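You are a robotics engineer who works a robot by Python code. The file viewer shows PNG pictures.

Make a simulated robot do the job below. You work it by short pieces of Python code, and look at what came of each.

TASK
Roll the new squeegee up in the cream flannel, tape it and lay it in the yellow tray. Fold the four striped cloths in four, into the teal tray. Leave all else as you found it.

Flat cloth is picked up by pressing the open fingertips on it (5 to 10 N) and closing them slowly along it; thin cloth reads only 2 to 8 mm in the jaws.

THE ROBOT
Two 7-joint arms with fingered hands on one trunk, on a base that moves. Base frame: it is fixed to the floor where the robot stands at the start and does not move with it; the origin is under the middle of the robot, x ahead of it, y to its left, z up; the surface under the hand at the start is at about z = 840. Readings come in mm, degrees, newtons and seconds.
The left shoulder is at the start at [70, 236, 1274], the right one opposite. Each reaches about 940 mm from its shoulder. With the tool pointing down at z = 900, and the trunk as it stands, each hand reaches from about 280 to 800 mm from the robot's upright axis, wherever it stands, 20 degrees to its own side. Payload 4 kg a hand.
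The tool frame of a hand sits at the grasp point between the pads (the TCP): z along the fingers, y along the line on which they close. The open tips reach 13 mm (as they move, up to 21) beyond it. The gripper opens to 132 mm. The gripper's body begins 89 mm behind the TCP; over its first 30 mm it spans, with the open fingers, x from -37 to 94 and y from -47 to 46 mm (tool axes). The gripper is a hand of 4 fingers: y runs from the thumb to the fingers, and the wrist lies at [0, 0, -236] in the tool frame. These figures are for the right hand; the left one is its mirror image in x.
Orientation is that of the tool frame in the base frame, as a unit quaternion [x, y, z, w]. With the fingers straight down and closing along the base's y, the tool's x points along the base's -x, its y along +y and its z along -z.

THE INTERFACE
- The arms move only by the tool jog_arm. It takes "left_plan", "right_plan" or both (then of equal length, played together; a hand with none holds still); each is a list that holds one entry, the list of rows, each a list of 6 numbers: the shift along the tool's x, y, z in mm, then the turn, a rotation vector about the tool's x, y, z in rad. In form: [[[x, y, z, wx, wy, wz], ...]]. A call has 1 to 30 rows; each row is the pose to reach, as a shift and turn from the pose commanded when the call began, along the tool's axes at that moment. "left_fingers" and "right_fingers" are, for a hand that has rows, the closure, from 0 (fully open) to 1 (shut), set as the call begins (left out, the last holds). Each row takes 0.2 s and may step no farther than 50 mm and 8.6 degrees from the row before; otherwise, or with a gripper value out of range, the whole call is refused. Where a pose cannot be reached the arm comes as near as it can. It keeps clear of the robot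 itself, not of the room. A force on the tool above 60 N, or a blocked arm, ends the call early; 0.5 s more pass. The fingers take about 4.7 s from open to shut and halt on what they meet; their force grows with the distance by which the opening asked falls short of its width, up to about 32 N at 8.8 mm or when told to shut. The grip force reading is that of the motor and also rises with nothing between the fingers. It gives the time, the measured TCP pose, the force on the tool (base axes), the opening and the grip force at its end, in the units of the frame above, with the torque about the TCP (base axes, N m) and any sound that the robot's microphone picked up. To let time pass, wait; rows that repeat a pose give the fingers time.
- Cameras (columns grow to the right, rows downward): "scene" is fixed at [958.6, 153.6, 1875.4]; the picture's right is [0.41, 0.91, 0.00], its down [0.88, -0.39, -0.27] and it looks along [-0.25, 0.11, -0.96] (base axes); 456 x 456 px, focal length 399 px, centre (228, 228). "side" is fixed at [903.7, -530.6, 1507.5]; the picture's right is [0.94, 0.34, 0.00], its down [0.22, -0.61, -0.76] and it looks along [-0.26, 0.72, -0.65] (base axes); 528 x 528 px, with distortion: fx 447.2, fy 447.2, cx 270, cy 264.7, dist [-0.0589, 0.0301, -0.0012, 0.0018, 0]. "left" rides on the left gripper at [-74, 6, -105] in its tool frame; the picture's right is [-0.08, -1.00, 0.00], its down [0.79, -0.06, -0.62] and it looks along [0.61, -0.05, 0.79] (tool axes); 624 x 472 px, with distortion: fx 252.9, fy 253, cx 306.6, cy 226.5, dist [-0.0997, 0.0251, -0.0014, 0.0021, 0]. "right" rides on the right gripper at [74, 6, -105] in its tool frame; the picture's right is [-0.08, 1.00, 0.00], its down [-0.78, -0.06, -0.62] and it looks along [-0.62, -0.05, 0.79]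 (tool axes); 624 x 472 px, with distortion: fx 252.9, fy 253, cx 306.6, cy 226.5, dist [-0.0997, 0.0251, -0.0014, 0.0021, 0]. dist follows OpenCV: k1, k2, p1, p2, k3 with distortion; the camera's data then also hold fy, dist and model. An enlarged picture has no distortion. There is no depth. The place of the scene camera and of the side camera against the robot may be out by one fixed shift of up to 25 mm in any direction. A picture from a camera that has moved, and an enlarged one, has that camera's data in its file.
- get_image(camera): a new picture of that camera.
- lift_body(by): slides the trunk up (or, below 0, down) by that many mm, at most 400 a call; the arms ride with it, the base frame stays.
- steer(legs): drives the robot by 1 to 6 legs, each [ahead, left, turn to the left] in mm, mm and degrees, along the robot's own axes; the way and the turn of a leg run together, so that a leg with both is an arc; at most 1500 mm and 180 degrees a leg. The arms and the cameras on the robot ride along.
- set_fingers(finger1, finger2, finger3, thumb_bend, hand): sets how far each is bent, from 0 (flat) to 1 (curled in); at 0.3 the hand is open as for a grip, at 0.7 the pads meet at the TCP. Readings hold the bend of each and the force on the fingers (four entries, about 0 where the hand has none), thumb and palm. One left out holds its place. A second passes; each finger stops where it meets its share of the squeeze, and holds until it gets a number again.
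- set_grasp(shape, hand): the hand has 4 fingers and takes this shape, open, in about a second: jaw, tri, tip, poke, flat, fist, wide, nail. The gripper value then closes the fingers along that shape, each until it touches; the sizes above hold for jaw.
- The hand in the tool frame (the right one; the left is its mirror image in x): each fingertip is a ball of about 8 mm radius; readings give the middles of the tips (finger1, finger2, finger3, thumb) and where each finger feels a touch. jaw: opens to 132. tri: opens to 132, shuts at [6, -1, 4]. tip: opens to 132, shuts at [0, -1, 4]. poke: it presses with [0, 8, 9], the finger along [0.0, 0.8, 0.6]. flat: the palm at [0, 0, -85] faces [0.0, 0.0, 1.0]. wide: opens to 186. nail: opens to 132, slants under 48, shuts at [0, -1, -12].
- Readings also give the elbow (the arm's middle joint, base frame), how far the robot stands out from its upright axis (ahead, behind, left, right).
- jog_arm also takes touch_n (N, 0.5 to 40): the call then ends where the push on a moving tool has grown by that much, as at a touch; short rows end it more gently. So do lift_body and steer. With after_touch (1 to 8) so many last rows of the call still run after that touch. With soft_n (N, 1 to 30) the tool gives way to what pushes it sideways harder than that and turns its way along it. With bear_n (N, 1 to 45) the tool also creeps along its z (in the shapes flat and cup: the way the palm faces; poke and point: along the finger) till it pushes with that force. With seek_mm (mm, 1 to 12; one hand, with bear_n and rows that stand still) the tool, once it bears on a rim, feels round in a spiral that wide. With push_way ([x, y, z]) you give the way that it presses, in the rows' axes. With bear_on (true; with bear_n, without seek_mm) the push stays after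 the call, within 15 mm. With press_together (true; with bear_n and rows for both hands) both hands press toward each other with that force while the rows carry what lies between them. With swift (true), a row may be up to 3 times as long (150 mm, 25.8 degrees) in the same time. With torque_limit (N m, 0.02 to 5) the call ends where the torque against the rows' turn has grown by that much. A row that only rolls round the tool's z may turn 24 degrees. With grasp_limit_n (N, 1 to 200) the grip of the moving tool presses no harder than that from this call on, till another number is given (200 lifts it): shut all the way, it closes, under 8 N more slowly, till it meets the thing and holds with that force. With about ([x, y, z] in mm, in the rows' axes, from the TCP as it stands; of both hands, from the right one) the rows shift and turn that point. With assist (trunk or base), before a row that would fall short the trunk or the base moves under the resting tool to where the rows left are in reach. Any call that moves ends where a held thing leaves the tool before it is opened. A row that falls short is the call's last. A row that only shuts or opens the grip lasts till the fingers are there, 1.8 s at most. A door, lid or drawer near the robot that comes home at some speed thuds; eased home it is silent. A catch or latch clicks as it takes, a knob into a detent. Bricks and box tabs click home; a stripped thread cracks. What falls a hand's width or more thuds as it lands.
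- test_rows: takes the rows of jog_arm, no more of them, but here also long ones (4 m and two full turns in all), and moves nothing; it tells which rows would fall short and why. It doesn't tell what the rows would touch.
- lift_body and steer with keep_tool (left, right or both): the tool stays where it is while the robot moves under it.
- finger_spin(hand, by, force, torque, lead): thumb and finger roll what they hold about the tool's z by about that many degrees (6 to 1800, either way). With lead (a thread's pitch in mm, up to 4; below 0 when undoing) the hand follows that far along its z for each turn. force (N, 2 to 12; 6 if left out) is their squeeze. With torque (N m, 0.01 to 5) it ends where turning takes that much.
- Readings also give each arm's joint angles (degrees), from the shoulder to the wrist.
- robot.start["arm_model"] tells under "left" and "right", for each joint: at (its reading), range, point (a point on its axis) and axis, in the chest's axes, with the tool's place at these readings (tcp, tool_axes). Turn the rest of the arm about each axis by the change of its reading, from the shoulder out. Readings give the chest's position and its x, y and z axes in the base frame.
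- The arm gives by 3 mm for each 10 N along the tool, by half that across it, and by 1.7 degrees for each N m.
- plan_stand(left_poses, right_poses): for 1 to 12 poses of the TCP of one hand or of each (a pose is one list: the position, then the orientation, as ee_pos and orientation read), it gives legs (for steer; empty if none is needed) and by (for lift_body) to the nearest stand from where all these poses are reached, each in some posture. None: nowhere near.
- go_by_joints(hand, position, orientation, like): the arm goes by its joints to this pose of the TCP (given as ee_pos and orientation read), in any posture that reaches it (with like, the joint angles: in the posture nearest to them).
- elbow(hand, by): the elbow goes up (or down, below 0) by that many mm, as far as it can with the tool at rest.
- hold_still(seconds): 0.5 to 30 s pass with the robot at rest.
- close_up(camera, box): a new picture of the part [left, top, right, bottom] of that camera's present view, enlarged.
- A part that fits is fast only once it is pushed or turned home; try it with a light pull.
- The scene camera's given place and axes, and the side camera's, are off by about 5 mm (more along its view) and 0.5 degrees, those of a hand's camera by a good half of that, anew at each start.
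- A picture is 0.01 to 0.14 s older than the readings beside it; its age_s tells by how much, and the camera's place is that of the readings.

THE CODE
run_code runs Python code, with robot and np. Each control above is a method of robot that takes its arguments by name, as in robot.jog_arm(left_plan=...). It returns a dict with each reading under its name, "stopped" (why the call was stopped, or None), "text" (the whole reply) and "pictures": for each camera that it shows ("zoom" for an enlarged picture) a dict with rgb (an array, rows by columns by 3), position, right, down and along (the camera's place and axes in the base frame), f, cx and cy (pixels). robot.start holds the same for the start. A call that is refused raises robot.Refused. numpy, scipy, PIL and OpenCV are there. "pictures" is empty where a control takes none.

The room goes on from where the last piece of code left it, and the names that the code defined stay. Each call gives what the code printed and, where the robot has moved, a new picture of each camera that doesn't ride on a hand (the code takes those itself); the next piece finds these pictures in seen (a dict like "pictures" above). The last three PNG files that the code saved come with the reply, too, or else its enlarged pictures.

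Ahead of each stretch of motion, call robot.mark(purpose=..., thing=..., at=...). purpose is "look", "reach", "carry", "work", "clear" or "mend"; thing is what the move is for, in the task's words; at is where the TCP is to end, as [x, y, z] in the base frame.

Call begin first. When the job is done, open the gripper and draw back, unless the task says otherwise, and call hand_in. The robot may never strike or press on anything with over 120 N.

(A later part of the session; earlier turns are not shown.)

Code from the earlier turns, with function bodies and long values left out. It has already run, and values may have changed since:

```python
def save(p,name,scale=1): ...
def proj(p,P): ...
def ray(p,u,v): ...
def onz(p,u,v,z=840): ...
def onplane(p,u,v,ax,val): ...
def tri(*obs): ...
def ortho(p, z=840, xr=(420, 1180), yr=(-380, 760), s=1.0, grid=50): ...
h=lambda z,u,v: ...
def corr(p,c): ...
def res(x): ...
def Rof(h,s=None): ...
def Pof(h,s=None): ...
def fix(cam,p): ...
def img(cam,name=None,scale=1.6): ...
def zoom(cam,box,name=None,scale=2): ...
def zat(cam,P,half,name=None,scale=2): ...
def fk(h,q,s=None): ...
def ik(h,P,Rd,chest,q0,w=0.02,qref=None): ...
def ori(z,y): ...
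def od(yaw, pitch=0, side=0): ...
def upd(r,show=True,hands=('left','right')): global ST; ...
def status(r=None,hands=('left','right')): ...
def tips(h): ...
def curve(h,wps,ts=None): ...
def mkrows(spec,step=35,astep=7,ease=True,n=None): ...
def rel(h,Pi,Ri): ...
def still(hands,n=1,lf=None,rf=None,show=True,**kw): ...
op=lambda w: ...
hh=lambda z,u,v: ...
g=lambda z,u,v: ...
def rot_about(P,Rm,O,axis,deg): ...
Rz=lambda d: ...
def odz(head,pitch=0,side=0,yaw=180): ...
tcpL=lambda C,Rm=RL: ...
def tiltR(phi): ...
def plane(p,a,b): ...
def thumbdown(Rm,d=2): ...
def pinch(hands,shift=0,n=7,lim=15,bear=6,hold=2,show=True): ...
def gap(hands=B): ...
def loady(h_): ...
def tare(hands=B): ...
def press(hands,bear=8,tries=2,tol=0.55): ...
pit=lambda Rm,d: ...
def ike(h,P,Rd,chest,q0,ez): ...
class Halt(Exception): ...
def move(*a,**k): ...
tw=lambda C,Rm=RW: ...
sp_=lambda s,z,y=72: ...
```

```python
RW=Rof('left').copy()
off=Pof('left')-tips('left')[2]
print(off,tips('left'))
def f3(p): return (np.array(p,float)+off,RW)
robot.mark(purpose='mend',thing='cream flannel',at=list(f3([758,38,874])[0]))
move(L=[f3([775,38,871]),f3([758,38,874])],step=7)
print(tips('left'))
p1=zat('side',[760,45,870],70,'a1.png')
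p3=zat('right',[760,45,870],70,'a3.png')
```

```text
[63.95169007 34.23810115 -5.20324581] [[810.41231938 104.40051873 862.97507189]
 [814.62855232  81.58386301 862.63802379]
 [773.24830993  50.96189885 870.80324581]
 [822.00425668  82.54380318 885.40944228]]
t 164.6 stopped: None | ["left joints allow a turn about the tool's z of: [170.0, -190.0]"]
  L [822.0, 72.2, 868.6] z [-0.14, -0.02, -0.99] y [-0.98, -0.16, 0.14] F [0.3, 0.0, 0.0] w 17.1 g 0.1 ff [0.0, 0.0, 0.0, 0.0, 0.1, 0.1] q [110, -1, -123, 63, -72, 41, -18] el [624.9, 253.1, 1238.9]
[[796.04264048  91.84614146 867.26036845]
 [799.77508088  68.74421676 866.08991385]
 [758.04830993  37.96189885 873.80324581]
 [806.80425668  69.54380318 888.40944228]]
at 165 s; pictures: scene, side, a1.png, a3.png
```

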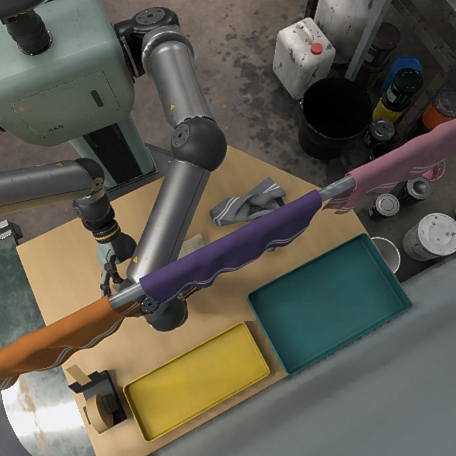

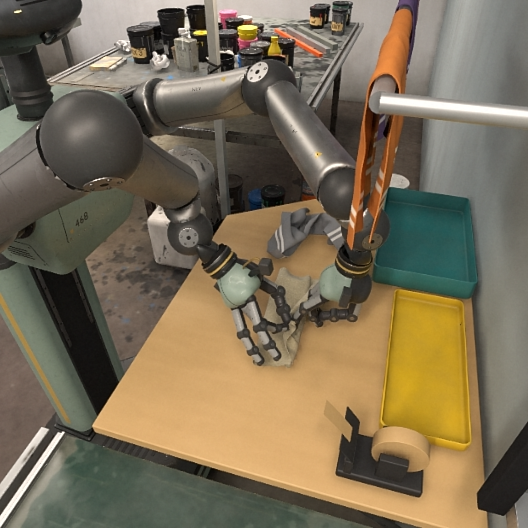

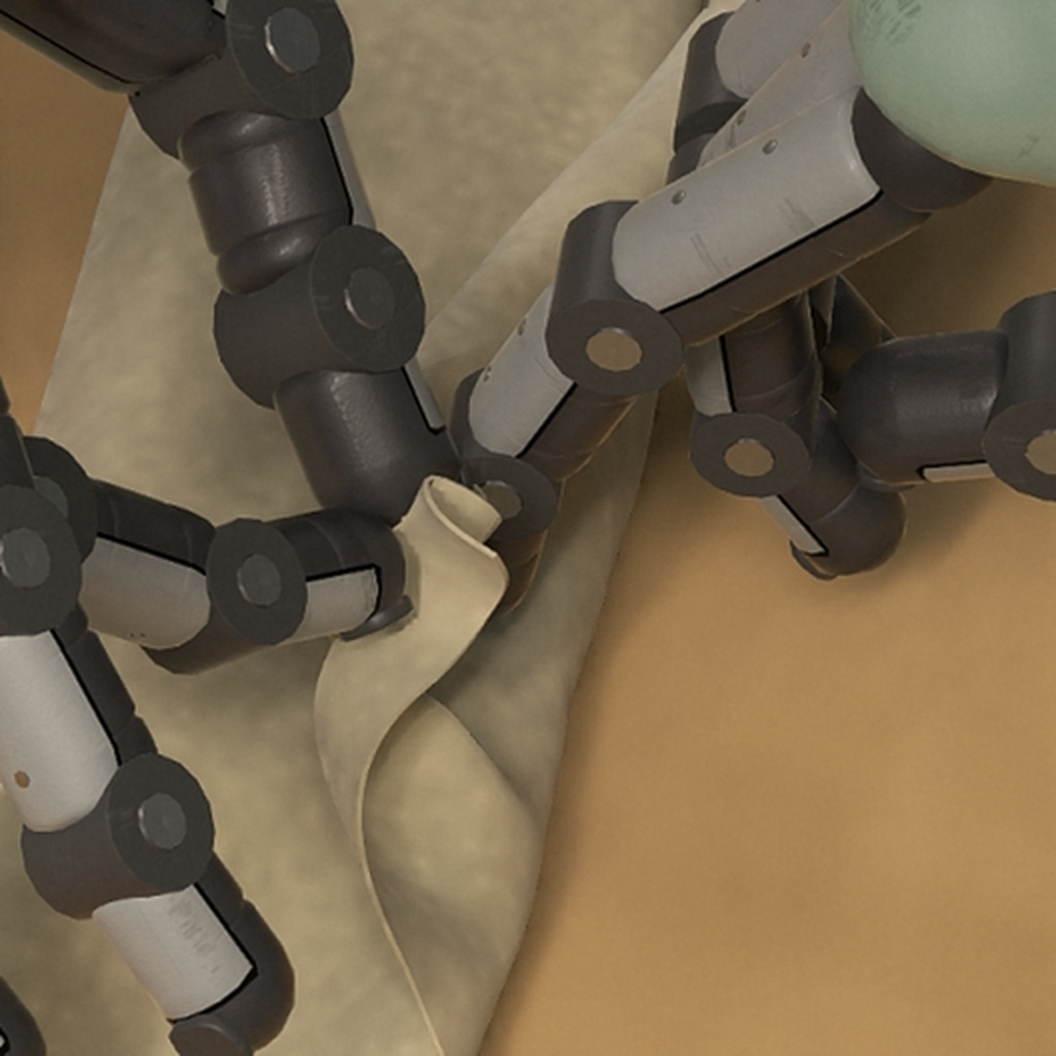

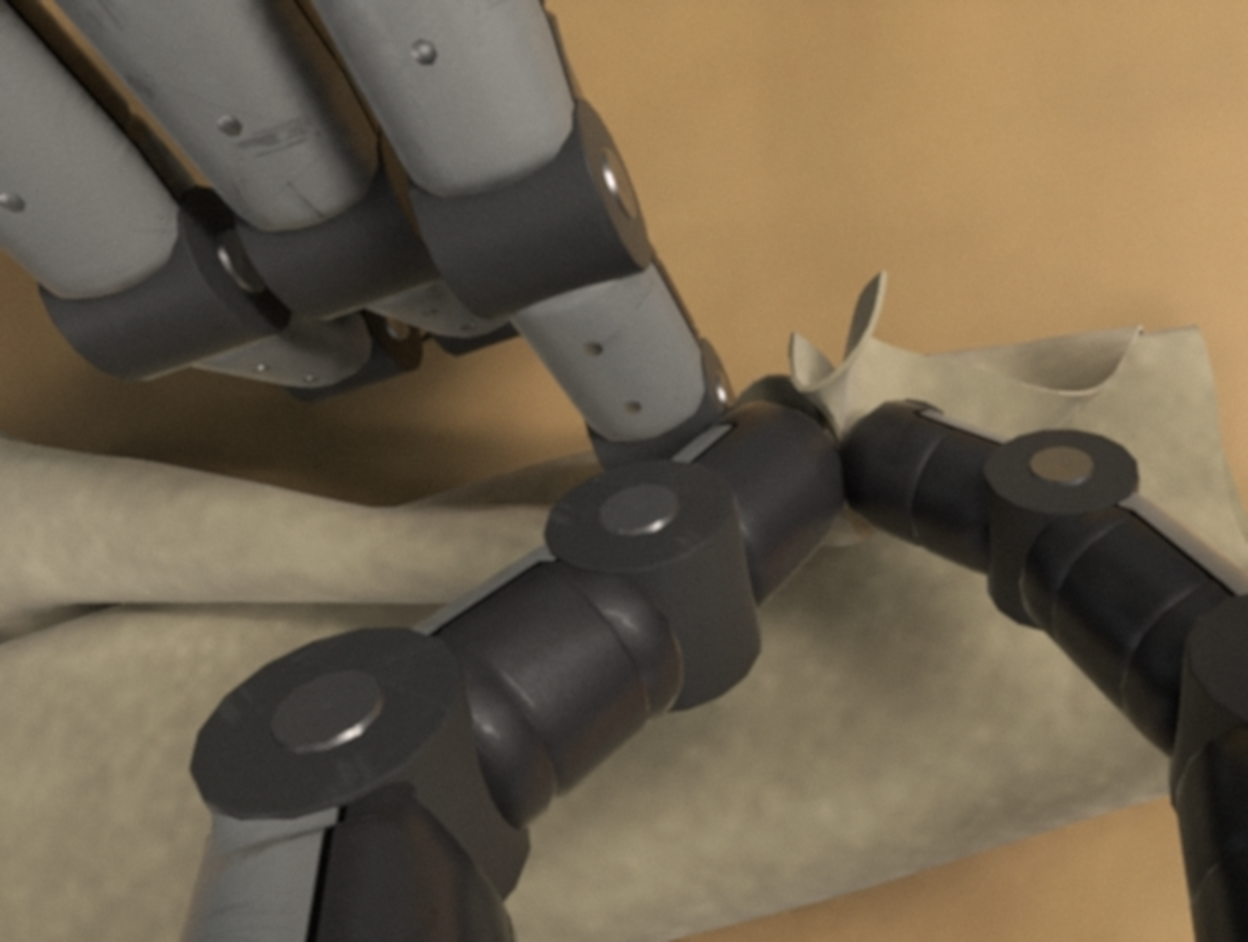

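```python
RR=Rof('right').copy()
robot.mark(purpose='mend',thing='cream flannel',at=list(f3([728,62,875])[0]))
move(L=[f3([740,43,875]),f3([728,62,875])],R=[(np.array([726,3,892.]),RR),(np.array([722,2,886.]),RR)],step=7)
print(tips('left'))
p1=zat('side',[740,65,870],90,'a1.png')
p3=zat('right',[740,65,870],90,'a3.png')
p2=img('left','a2.png')
```

```text
t 166.6 stopped: None | ["left joints allow a turn about the tool's z of: [180.0, -190.0]", "right joints allow a turn about the tool's z of: [210.0, -130.0]"]
  L [792.3, 95.9, 869.3] z [-0.14, -0.03, -0.99] y [-0.97, -0.17, 0.15] F [0.5, -1.1, 2.0] w 17.1 g 0.1 ff [0.0, 0.0, 0.1, 0.0, 0.1, 0.1] q [112, 8, -119, 76, -72, 35, -14] el [623.0, 301.0, 1248.0]
  R [721.4, 2.2, 886.3] z [0.72, -0.0, -0.69] y [-0.07, -1.0, -0.06] F [0.2, 1.1, 0.6] w 0.0 g 14.9 ff [0.0, 0.0, 0.1, 0.0, 0.1, 0.0] q [127, -2, -125, 133, -70, -30, -42] el [581.1, -149.0, 1328.0]
[[766.28074272 115.46917277 868.03677883]
 [770.07501528  92.37629431 866.88679621]
 [727.80922647  62.08331635 875.20356137]
 [777.19358211  93.23100224 889.1759299 ]]
at 167 s; pictures: scene, side, a1.png, a3.png, a2.png
```

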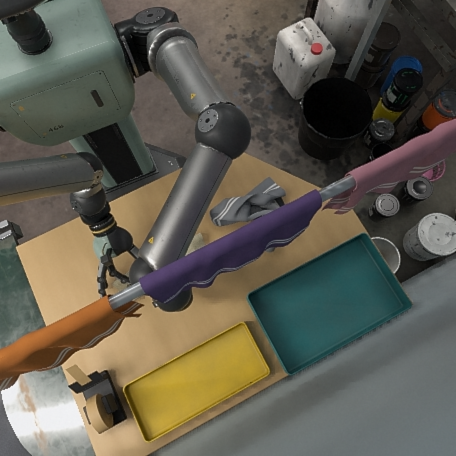

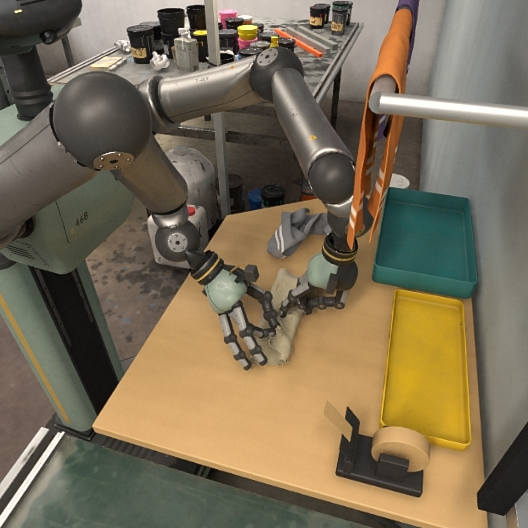

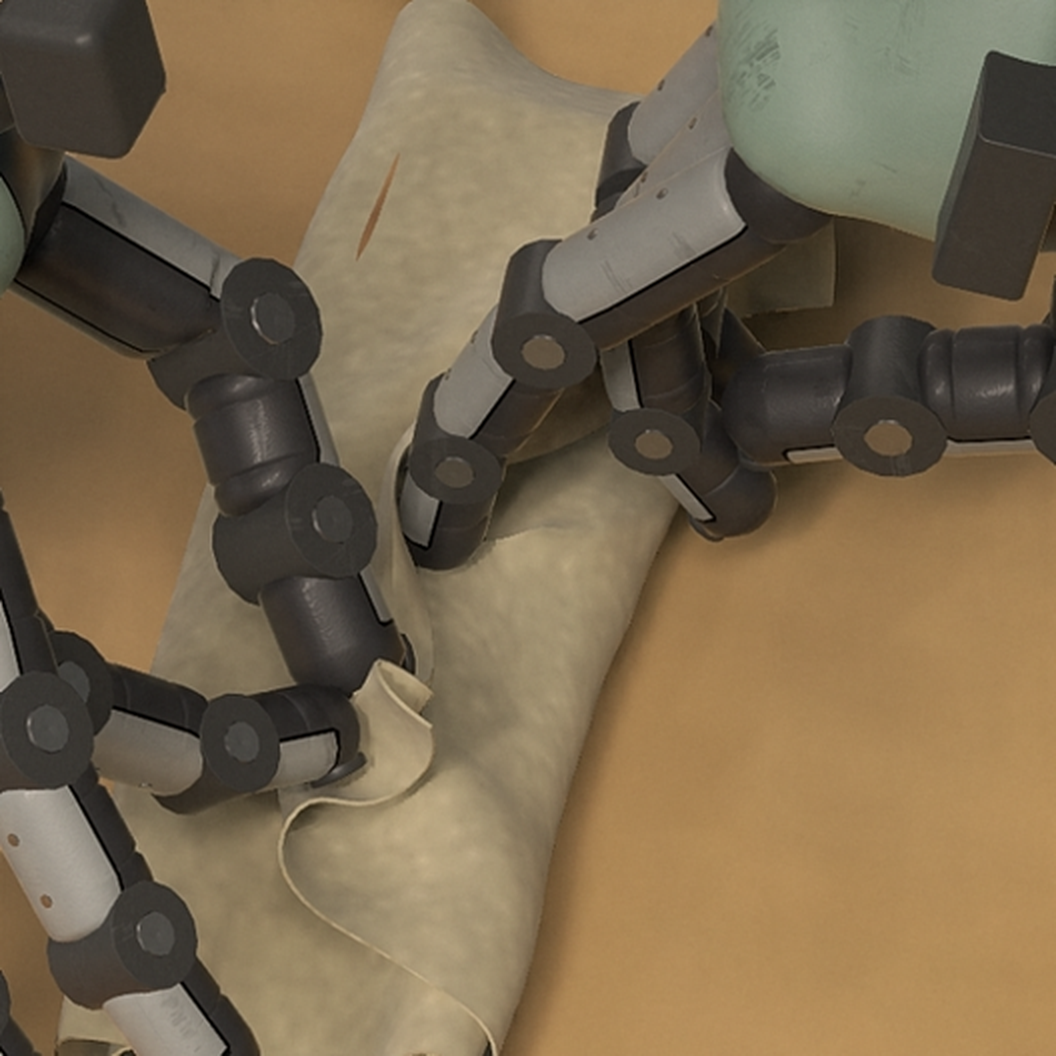

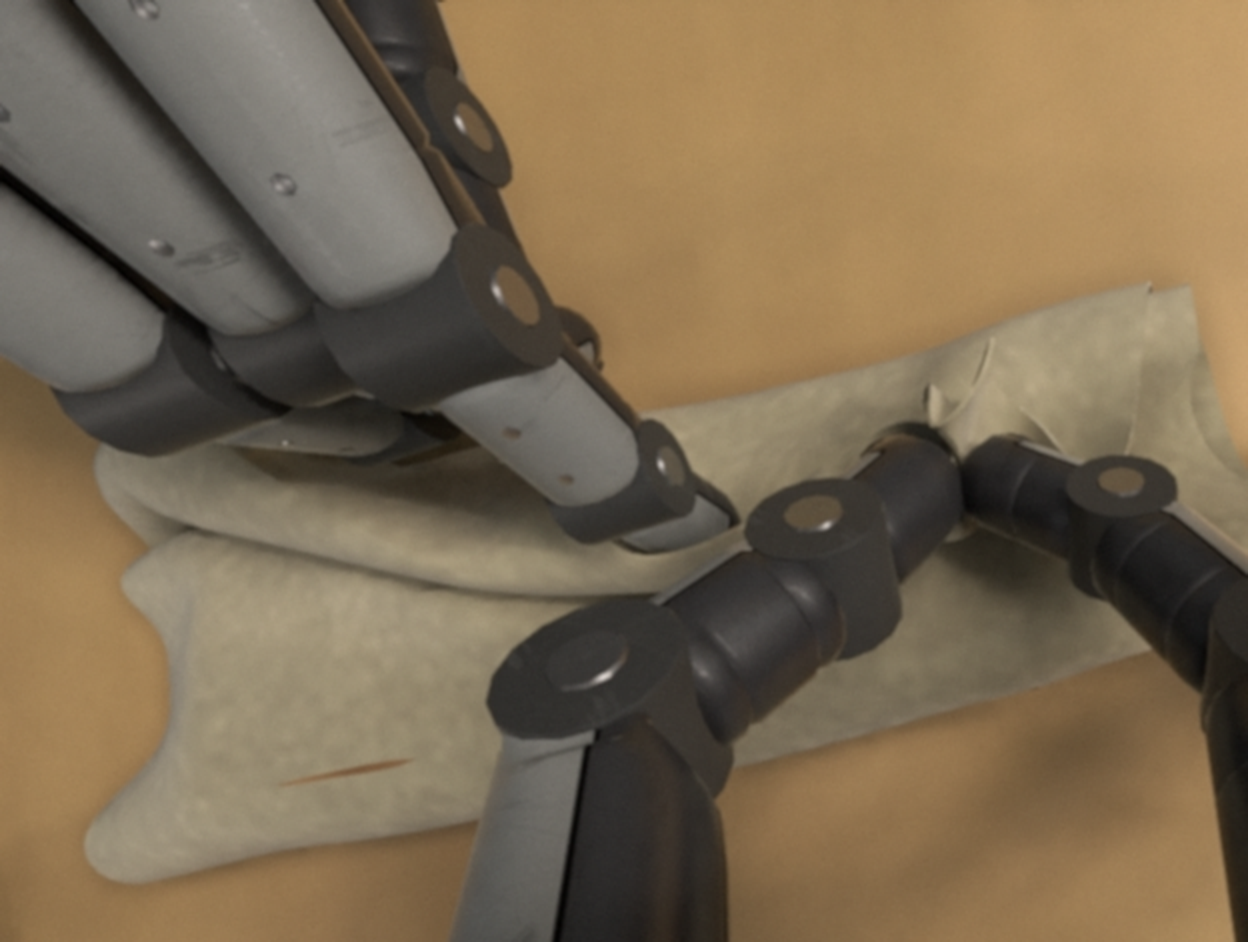

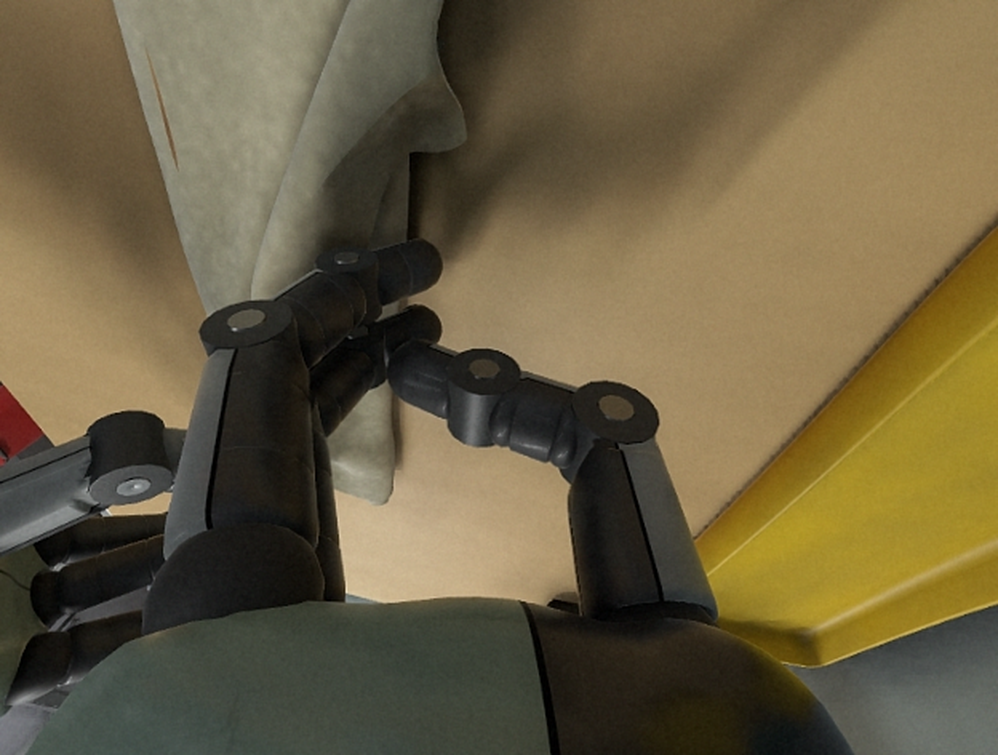

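```python
offt=RW.T@off
R2=pit(RW,-10)
def f3b(p,Rm): return (np.array(p,float)+Rm@offt,Rm)
print(R2[:,2])
robot.mark(purpose='mend',thing='cream flannel',at=list(f3b([706,105,877],R2)[0]))
move(L=[f3b([718,80,877],pit(RW,-7)),f3b([706,105,877],R2)],step=8)
print(tips('left'))
p1=zat('side',[730,85,870],100,'a1.png')
p3=zat('right',[730,85,870],90,'a3.png')
p2=img('left','a2.png')
```

```text
[-0.31059412 -0.0245592  -0.95022531]
t 168.7 stopped: None | ["left joints allow a turn about the tool's z of: [170.0, -190.0]"]
  L [768.0, 138.9, 860.6] z [-0.3, -0.03, -0.95] y [-0.94, -0.17, 0.3] F [0.7, -0.7, 0.5] w 16.9 g 0.1 ff [0.0, 0.0, 0.1, 0.1, 0.0, 0.1] q [112, 9, -126, 75, -73, 45, -20] el [623.1, 313.1, 1247.1]
[[743.04617696 157.89214858 862.66276706]
 [747.09213168 135.43715873 862.91511824]
 [705.83118134 104.70460673 876.39155047]
 [756.29786641 136.1596953  882.64383813]]
at 169 s; pictures: scene, side, a1.png, a3.png, a2.png
```

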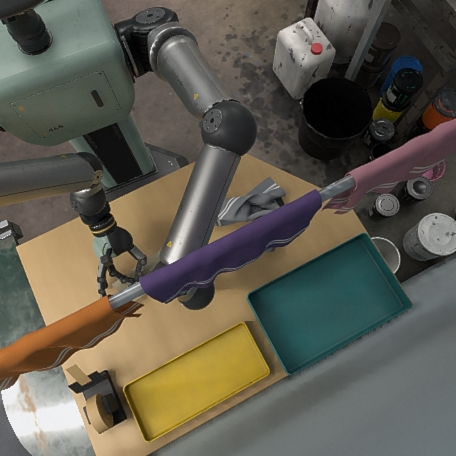

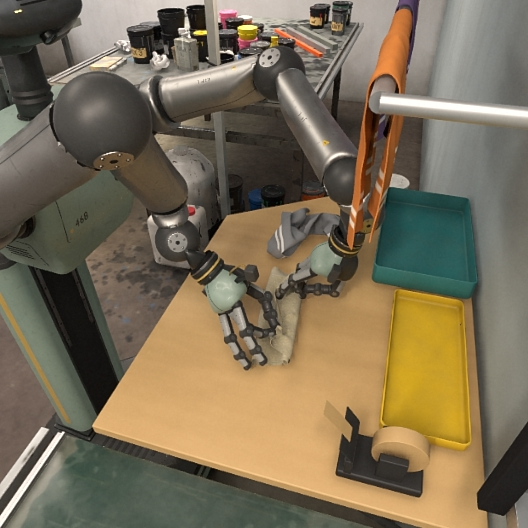

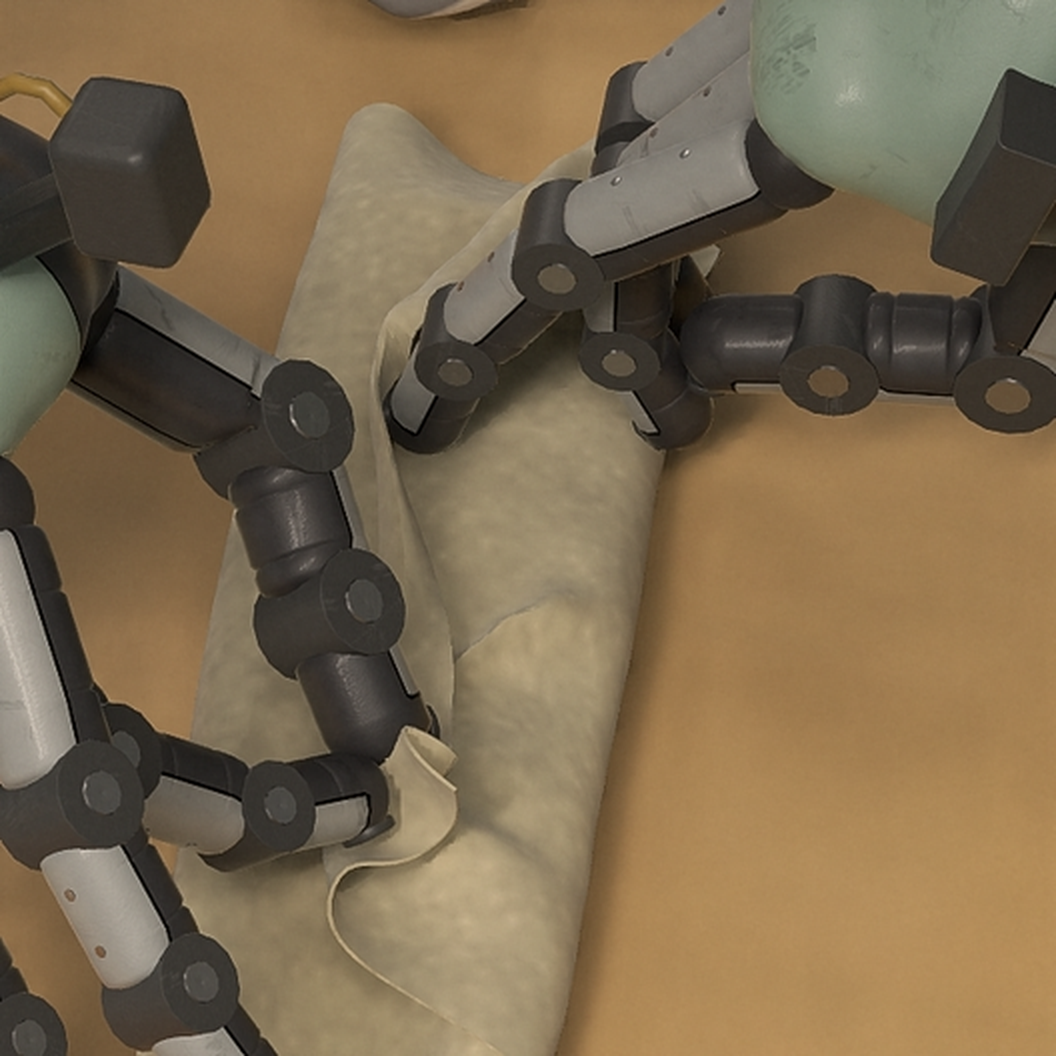

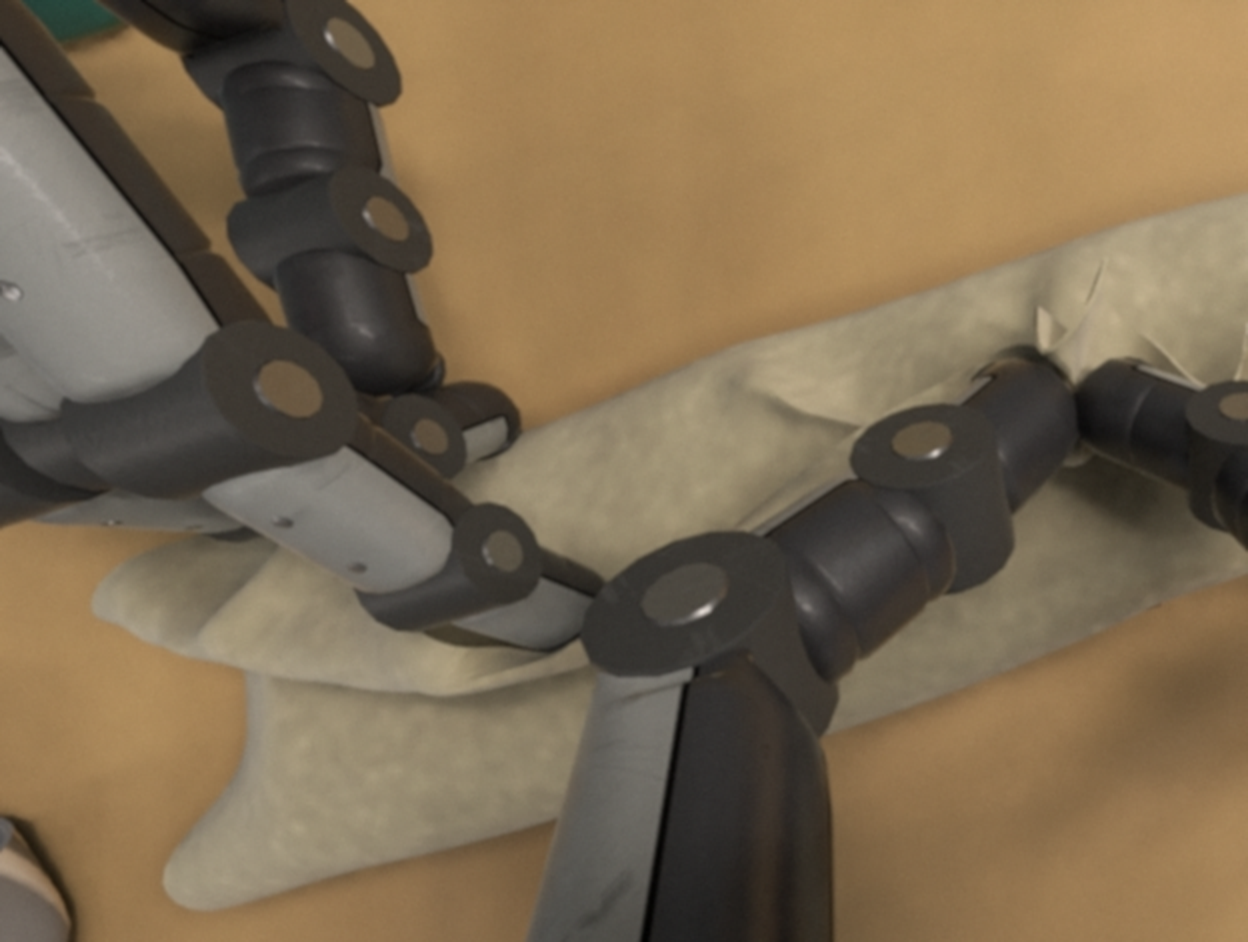

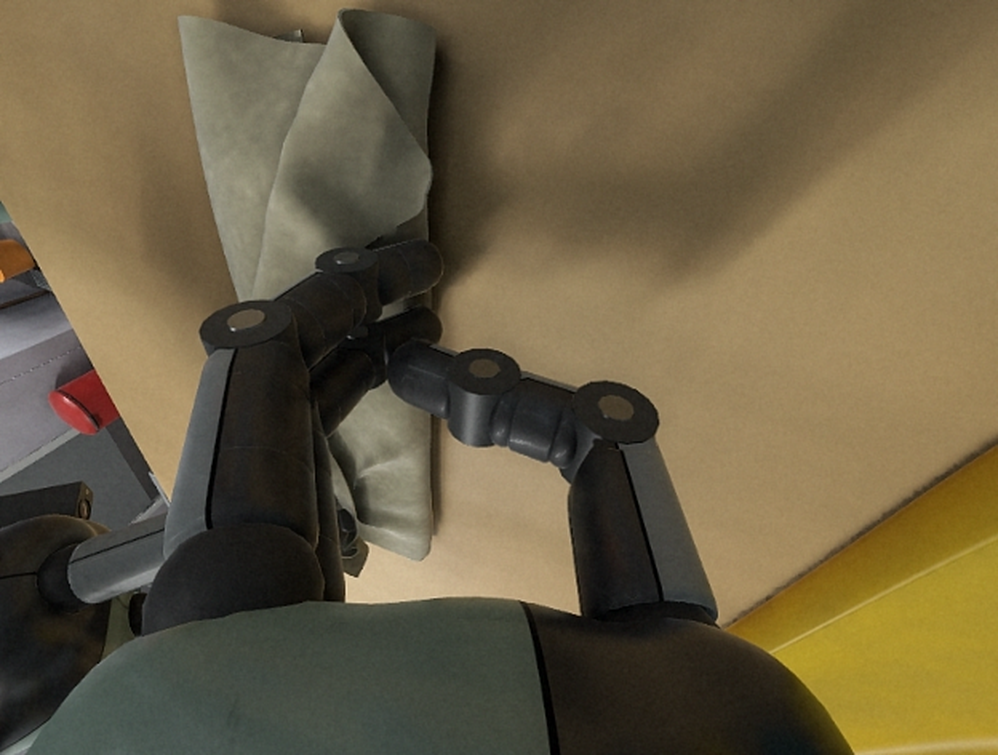

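```python
R3=pit(RW,5)
robot.mark(purpose='mend',thing='cream flannel',at=list(f3b([690,165,878],R3)[0]))
move(L=[f3b([701,122,878],pit(RW,2)),f3b([690,165,878],R3)],step=9)
print(tips('left'))
p1=zat('side',[715,110,870],110,'a1.png')
p3=zat('right',[715,110,870],100,'a3.png')
p2=img('left','a2.png')
```

```text
t 171.2 stopped: None | ["left joints allow a turn about the tool's z of: [170.0, -180.0]"]
  L [754.8, 199.7, 878.5] z [-0.06, -0.02, -1.0] y [-0.98, -0.16, 0.06] F [0.0, -0.2, 0.2] w 16.9 g 0.1 ff [0.0, 0.0, 0.0, 0.0, 0.0, 0.0] q [118, 27, -121, 100, -69, 25, -11] el [585.0, 418.0, 1272.1]
[[730.26250712 218.91529345 874.45847293]
 [733.36164043 196.12905923 875.6042927 ]
 [690.35585345 166.07589904 878.67835338]
 [738.06904184 197.08873414 897.0374305 ]]
at 171 s; pictures: scene, side, a1.png, a3.png, a2.png
```

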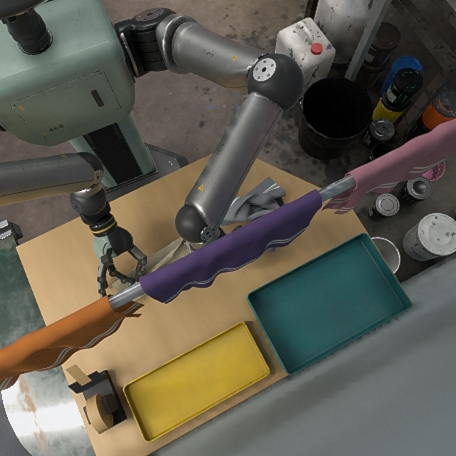

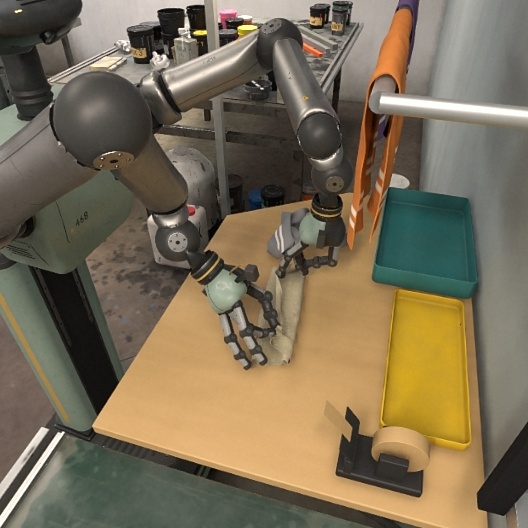

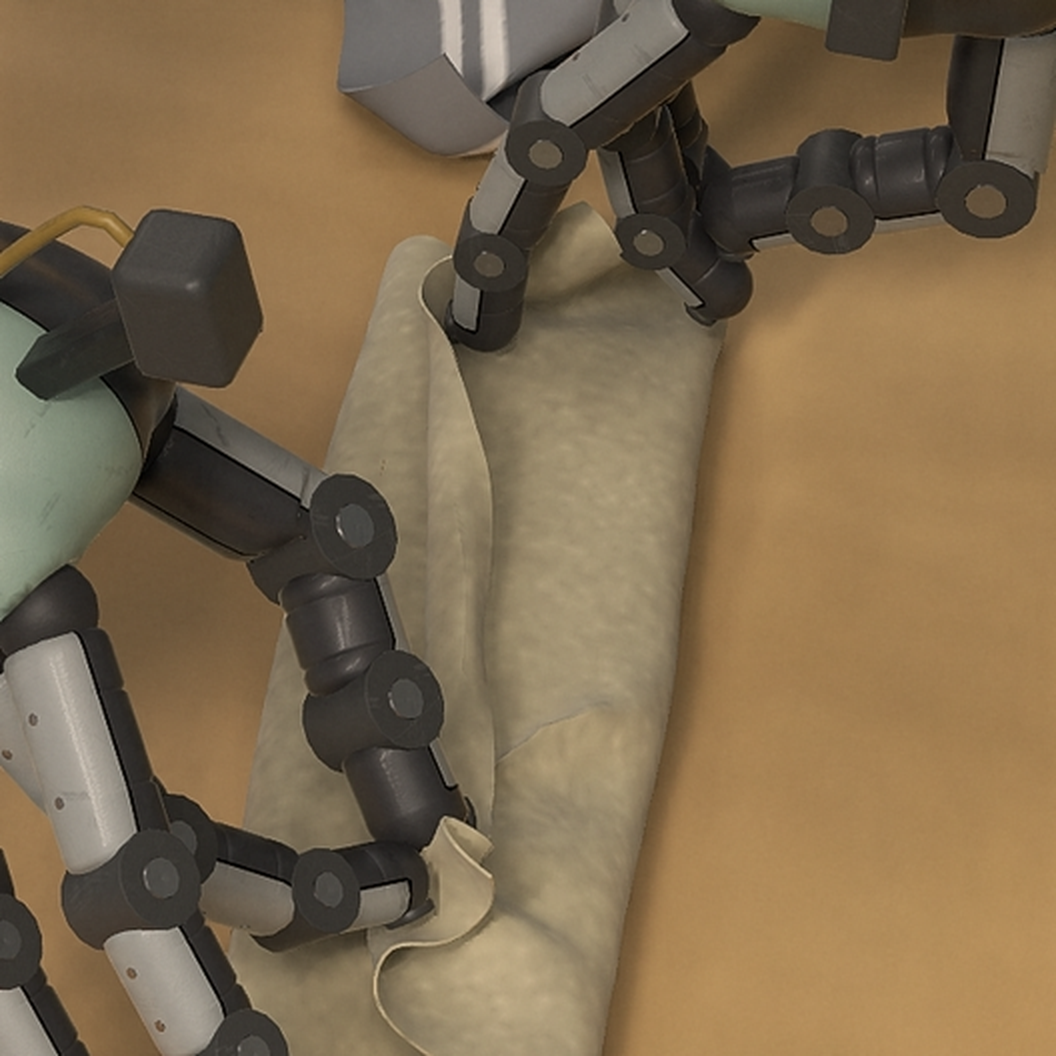

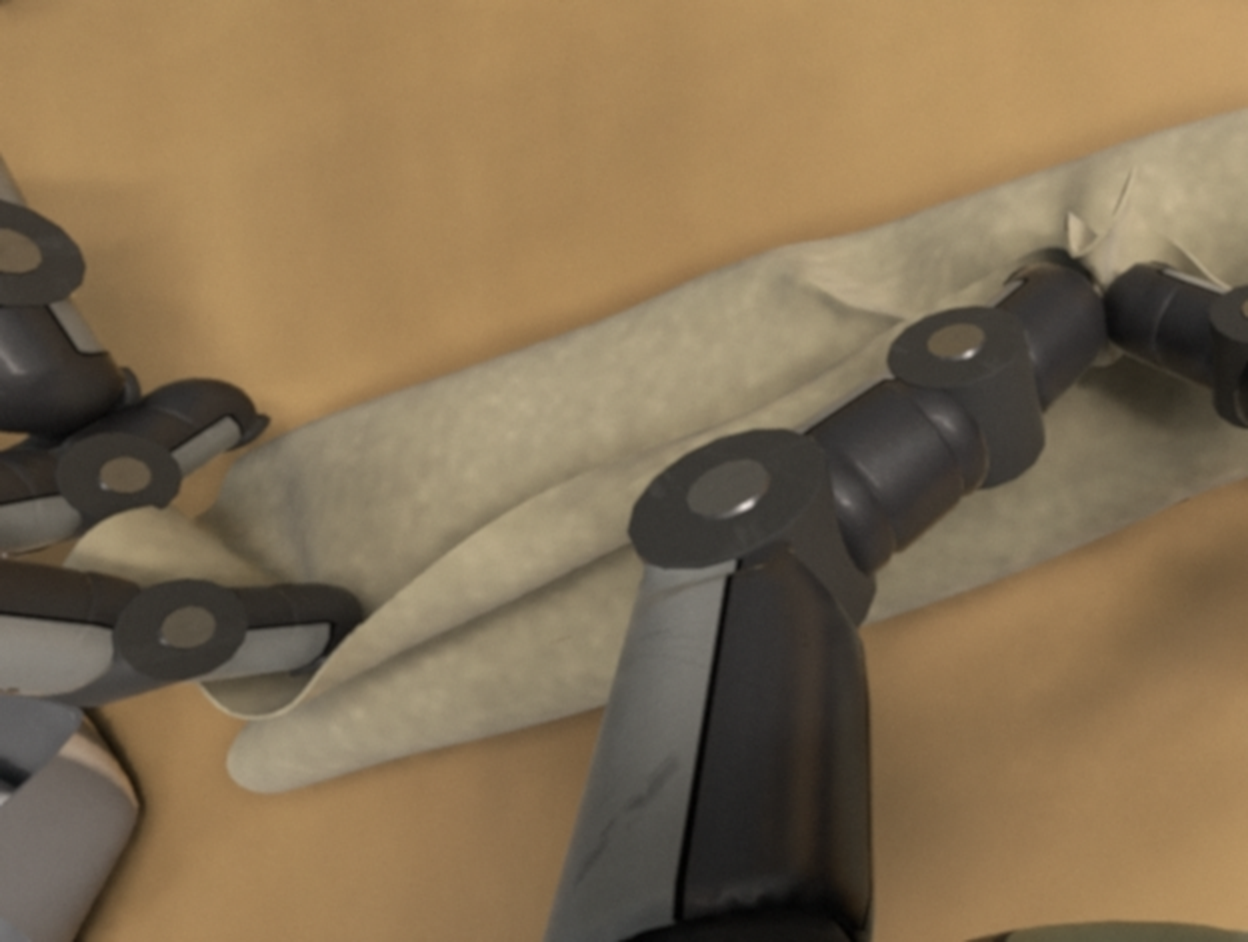

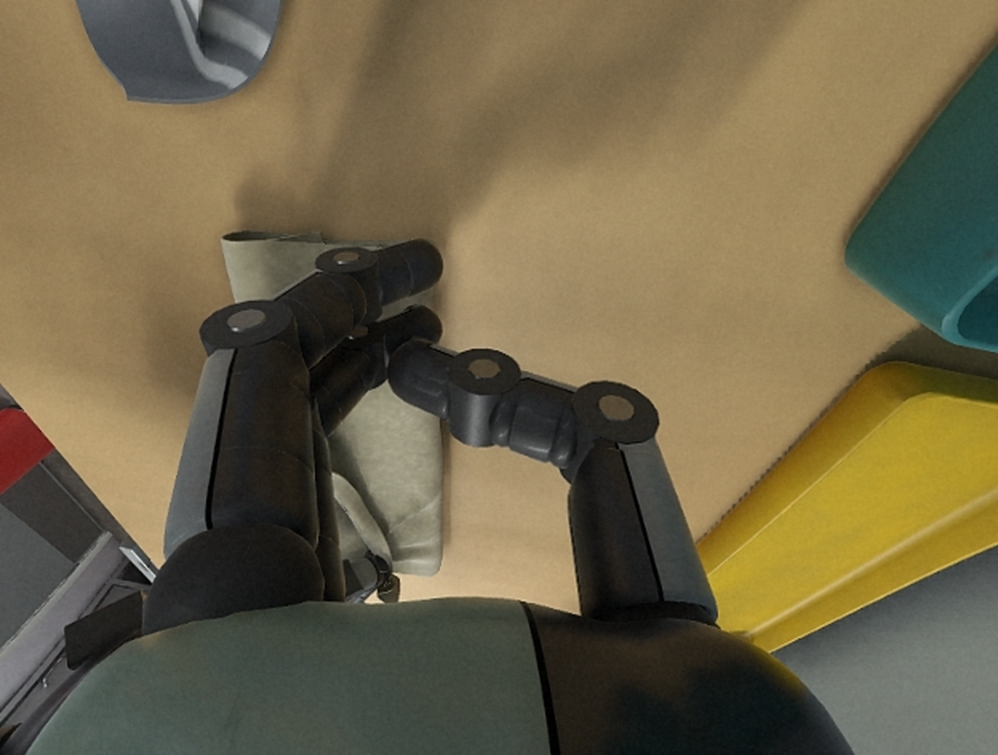

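```python
np.set_printoptions(precision=1,suppress=True)
for nm,pts,z in (('crease',[(430,380),(428,480),(428,600),(432,660)],868),('hem',[(465,380),(490,480),(490,600),(495,750)],876),('near',[(385,260),(330,450),(270,700),(240,880)],860),('far',[(725,340),(695,500),(675,680),(640,860),(605,1040)],845)):
    print(nm,[onz(p1,*hh(p1,u,v)[1:],z) if False else onz(*hh(p1,u,v),z) for u,v in pts])
for nm,pts,z in (('crease',[(330,695),(450,630),(620,550)],868),('hem',[(380,610),(480,530),(600,470),(800,400)],876),('near',[(300,785),(600,710),(900,615),(1200,495)],855),('far',[(230,470),(500,360),(790,245),(1100,160)],850)):
    print(nm,[onz(*hh(p3,u,v),z) for u,v in pts])
```

```text
crease [array([679.1, 149.9, 868. ]), array([689. , 120.2, 868. ]), array([700.6,  86.6, 868. ]), array([707. ,  70.8, 868. ])]
hem [array([689. , 144.2, 876. ]), array([703.8, 116.6, 876. ]), array([715. ,  83.3, 876. ]), array([729. ,  44.6, 876. ])]
near [array([653.6, 192.8, 860. ]), array([663.3, 129.9, 860. ]), array([677.2,  56.5, 860. ]), array([688.7,   9.7, 860. ])]
far [array([729.6, 208.9, 845. ]), array([738. , 156.6, 845. ]), array([749.4, 103.4, 845. ]), array([757.1,  53.6, 845. ]), array([764.1,   7.6, 845. ])]
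crease [array([677.3, 168.5, 868. ]), array([686.9, 142.4, 868. ]), array([698.1, 106.2, 868. ])]
hem [array([692.7, 148.3, 876. ]), array([705. , 127.7, 876. ]), array([713.1, 103.2, 876. ]), array([720.8,  63.5, 876. ])]
near [array([657.7, 191.4, 855. ]), array([666.4, 122.3, 855. ]), array([678.4,  57. , 855. ]), array([694.6,  -5.7, 855. ])]
far [array([728.1, 218.8, 850. ]), array([744.5, 149.2, 850. ]), array([760.6,  77.8, 850. ]), array([768.3,   6.2, 850. ])]
at 171 s; pictures: none, as the robot has not moved
```

```python
robot.mark(purpose='mend',thing='cream flannel',at=list(f3b([660,207,872],R3)[0]))
move(L=[f3b([679,195,877],R3),f3b([660,207,872],R3)],step=9)
p1=zat('side',[705,130,870],110,'a1.png')
p3=zat('right',[705,130,870],100,'a3.png')
```

```text
t 173.7 stopped: None | ["left joints allow a turn about the tool's z of: [170.0, -180.0]"]
  L [723.9, 240.9, 871.9] z [-0.05, -0.03, -1.0] y [-0.98, -0.16, 0.06] F [0.0, 0.0, 0.3] w 16.9 g 0.1 ff [0.0, 0.0, 0.0, 0.0, 0.0, 0.1] q [120, 35, -123, 109, -68, 22, -11] el [561.0, 462.0, 1271.0]
at 174 s; pictures: scene, side, a1.png, a3.png
```

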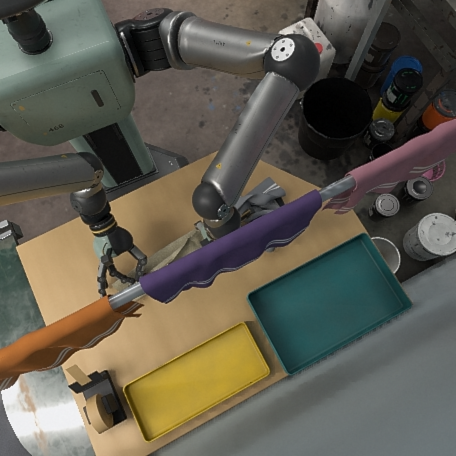

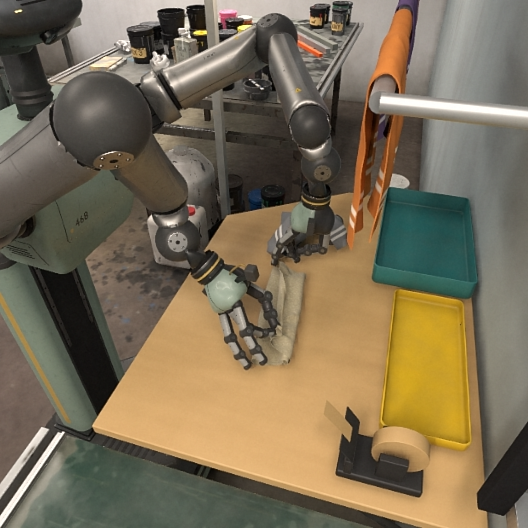

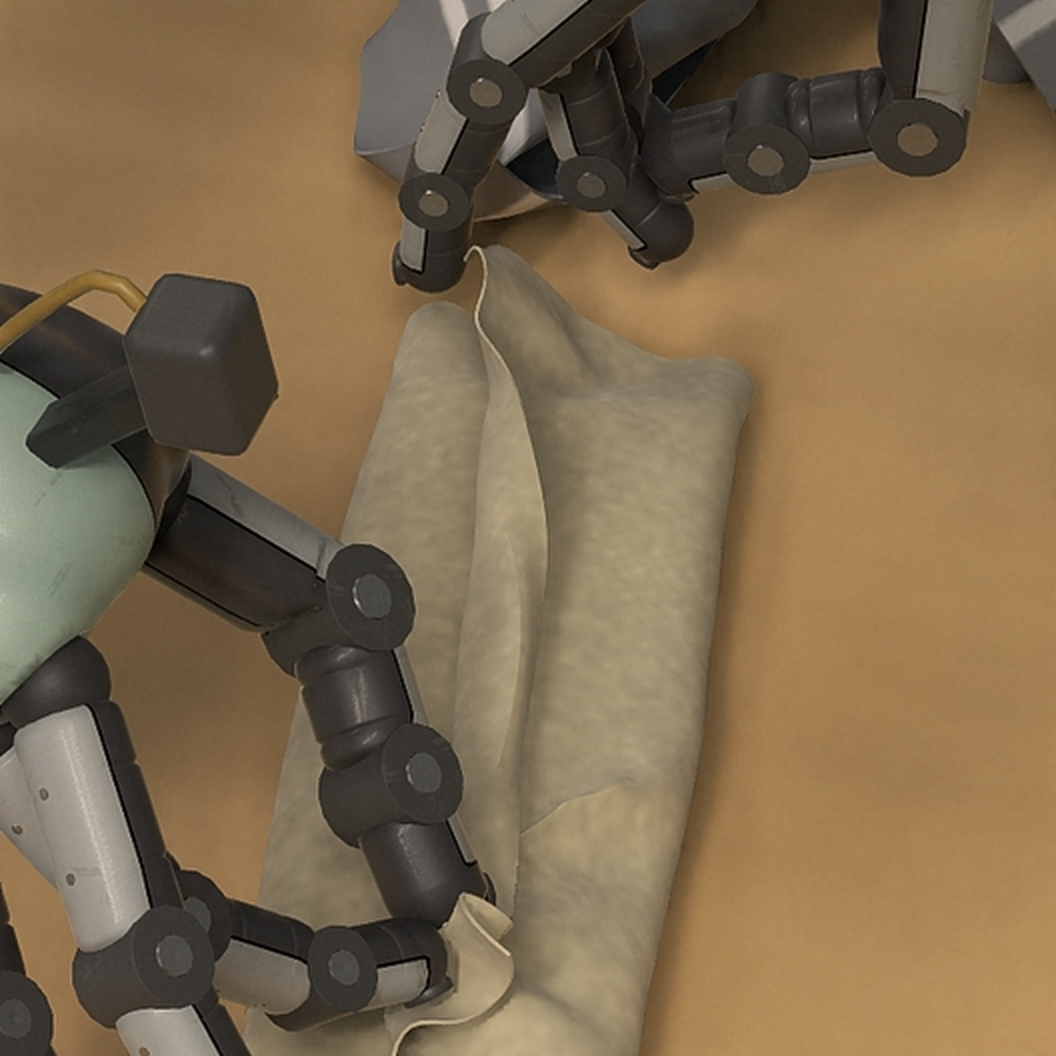

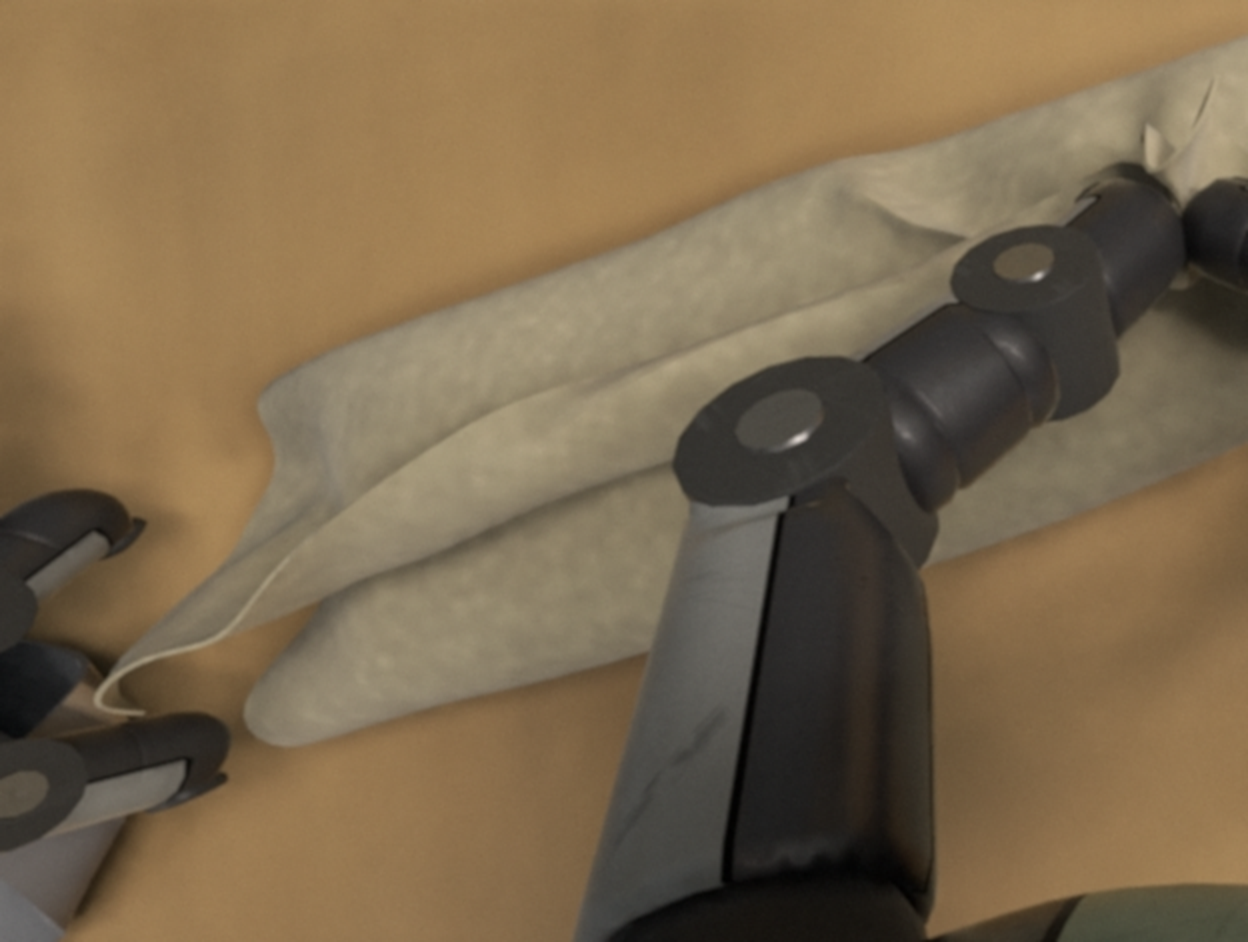

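```python
def curve_tri(pa,ca,pb,cb,n=200):
    # for each point of ca (saved px) find best match on polyline cb
    cb=np.array(cb,float); d=np.r_[0,np.cumsum(np.linalg.norm(np.diff(cb,axis=0),axis=1))]
    s=np.linspace(0,d[-1],n); cbs=np.c_[np.interp(s,d,cb[:,0]),np.interp(s,d,cb[:,1])]
    out=[]
    for u,v in ca:
        best=None
        for ub,vb in cbs:
            r=tri(hh(pa,u,v),hh(pb,ub,vb))
            e=np.max(r[1])
            if best is None or e<best[1]: best=(r[0],e)
        out.append(best)
    return out
print(tri(hh(p1,547,540),hh(p3,500,408)))
for r in curve_tri(p1,[(483,255),(477,310),(505,370),(535,450),(547,540),(540,650),(527,750)],p3,[(95,700),(130,665),(225,635),(290,555),(380,485),(500,408),(590,378),(800,308),(970,238)]): print(r)
```

```text
(array([713.3, 113.1, 888.9]), [2.8, 2.8])
(array([675.4, 184.7, 892.2]), np.float64(0.9))
(array([683.1, 155.9, 903.2]), np.float64(0.1))
(array([691.7, 148.9, 894.9]), np.float64(0.1))
(array([705. , 128.5, 894. ]), np.float64(0.0))
(array([714.6, 107.4, 890.5]), np.float64(0.1))
(array([720.9,  84. , 883.6]), np.float64(0.1))
(array([726.6,  59.1, 881.9]), np.float64(0.0))
at 174 s; pictures: none, as the robot has not moved
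```

```python
robot.mark(purpose='work',thing='cream flannel',at=list(f3b([686,108,877],R3)[0]))
move(L=[f3b([664,221,890],R3),f3b([708,214,892],R3),f3b([726,150,884],R3),f3b([727,117,876],R3)],step=22)
move(L=[f3b([705,112,877],R3),f3b([688,108,878],R3)],step=8)
p1=zat('side',[705,100,870],110,'a1.png')
p3=zat('right',[705,100,870],100,'a3.png')
```

```text
t 176.3 stopped: None | ["left joints allow a turn about the tool's z of: [170.0, -190.0]"]
  L [791.6, 150.7, 877.0] z [-0.05, -0.02, -1.0] y [-0.98, -0.16, 0.05] F [-0.3, 0.0, 0.3] w 16.9 g 0.0 ff [0.1, 0.1, 0.1, 0.0, 0.1, 0.0] q [115, 17, -120, 88, -69, 28, -12] el [608.0, 360.2, 1265.8]
t 177.9 stopped: None | ["left joints allow a turn about the tool's z of: [180.0, -180.0]"]
  L [752.2, 142.1, 878.0] z [-0.05, -0.02, -1.0] y [-0.98, -0.16, 0.06] F [0.7, -0.3, 1.1] w 16.9 g 0.1 ff [0.0, 0.0, 0.0, 0.0, 0.1, 0.1] q [116, 20, -117, 97, -69, 25, -5] el [601.9, 376.9, 1267.9]
at 178 s; pictures: scene, side, a1.png, a3.png
```

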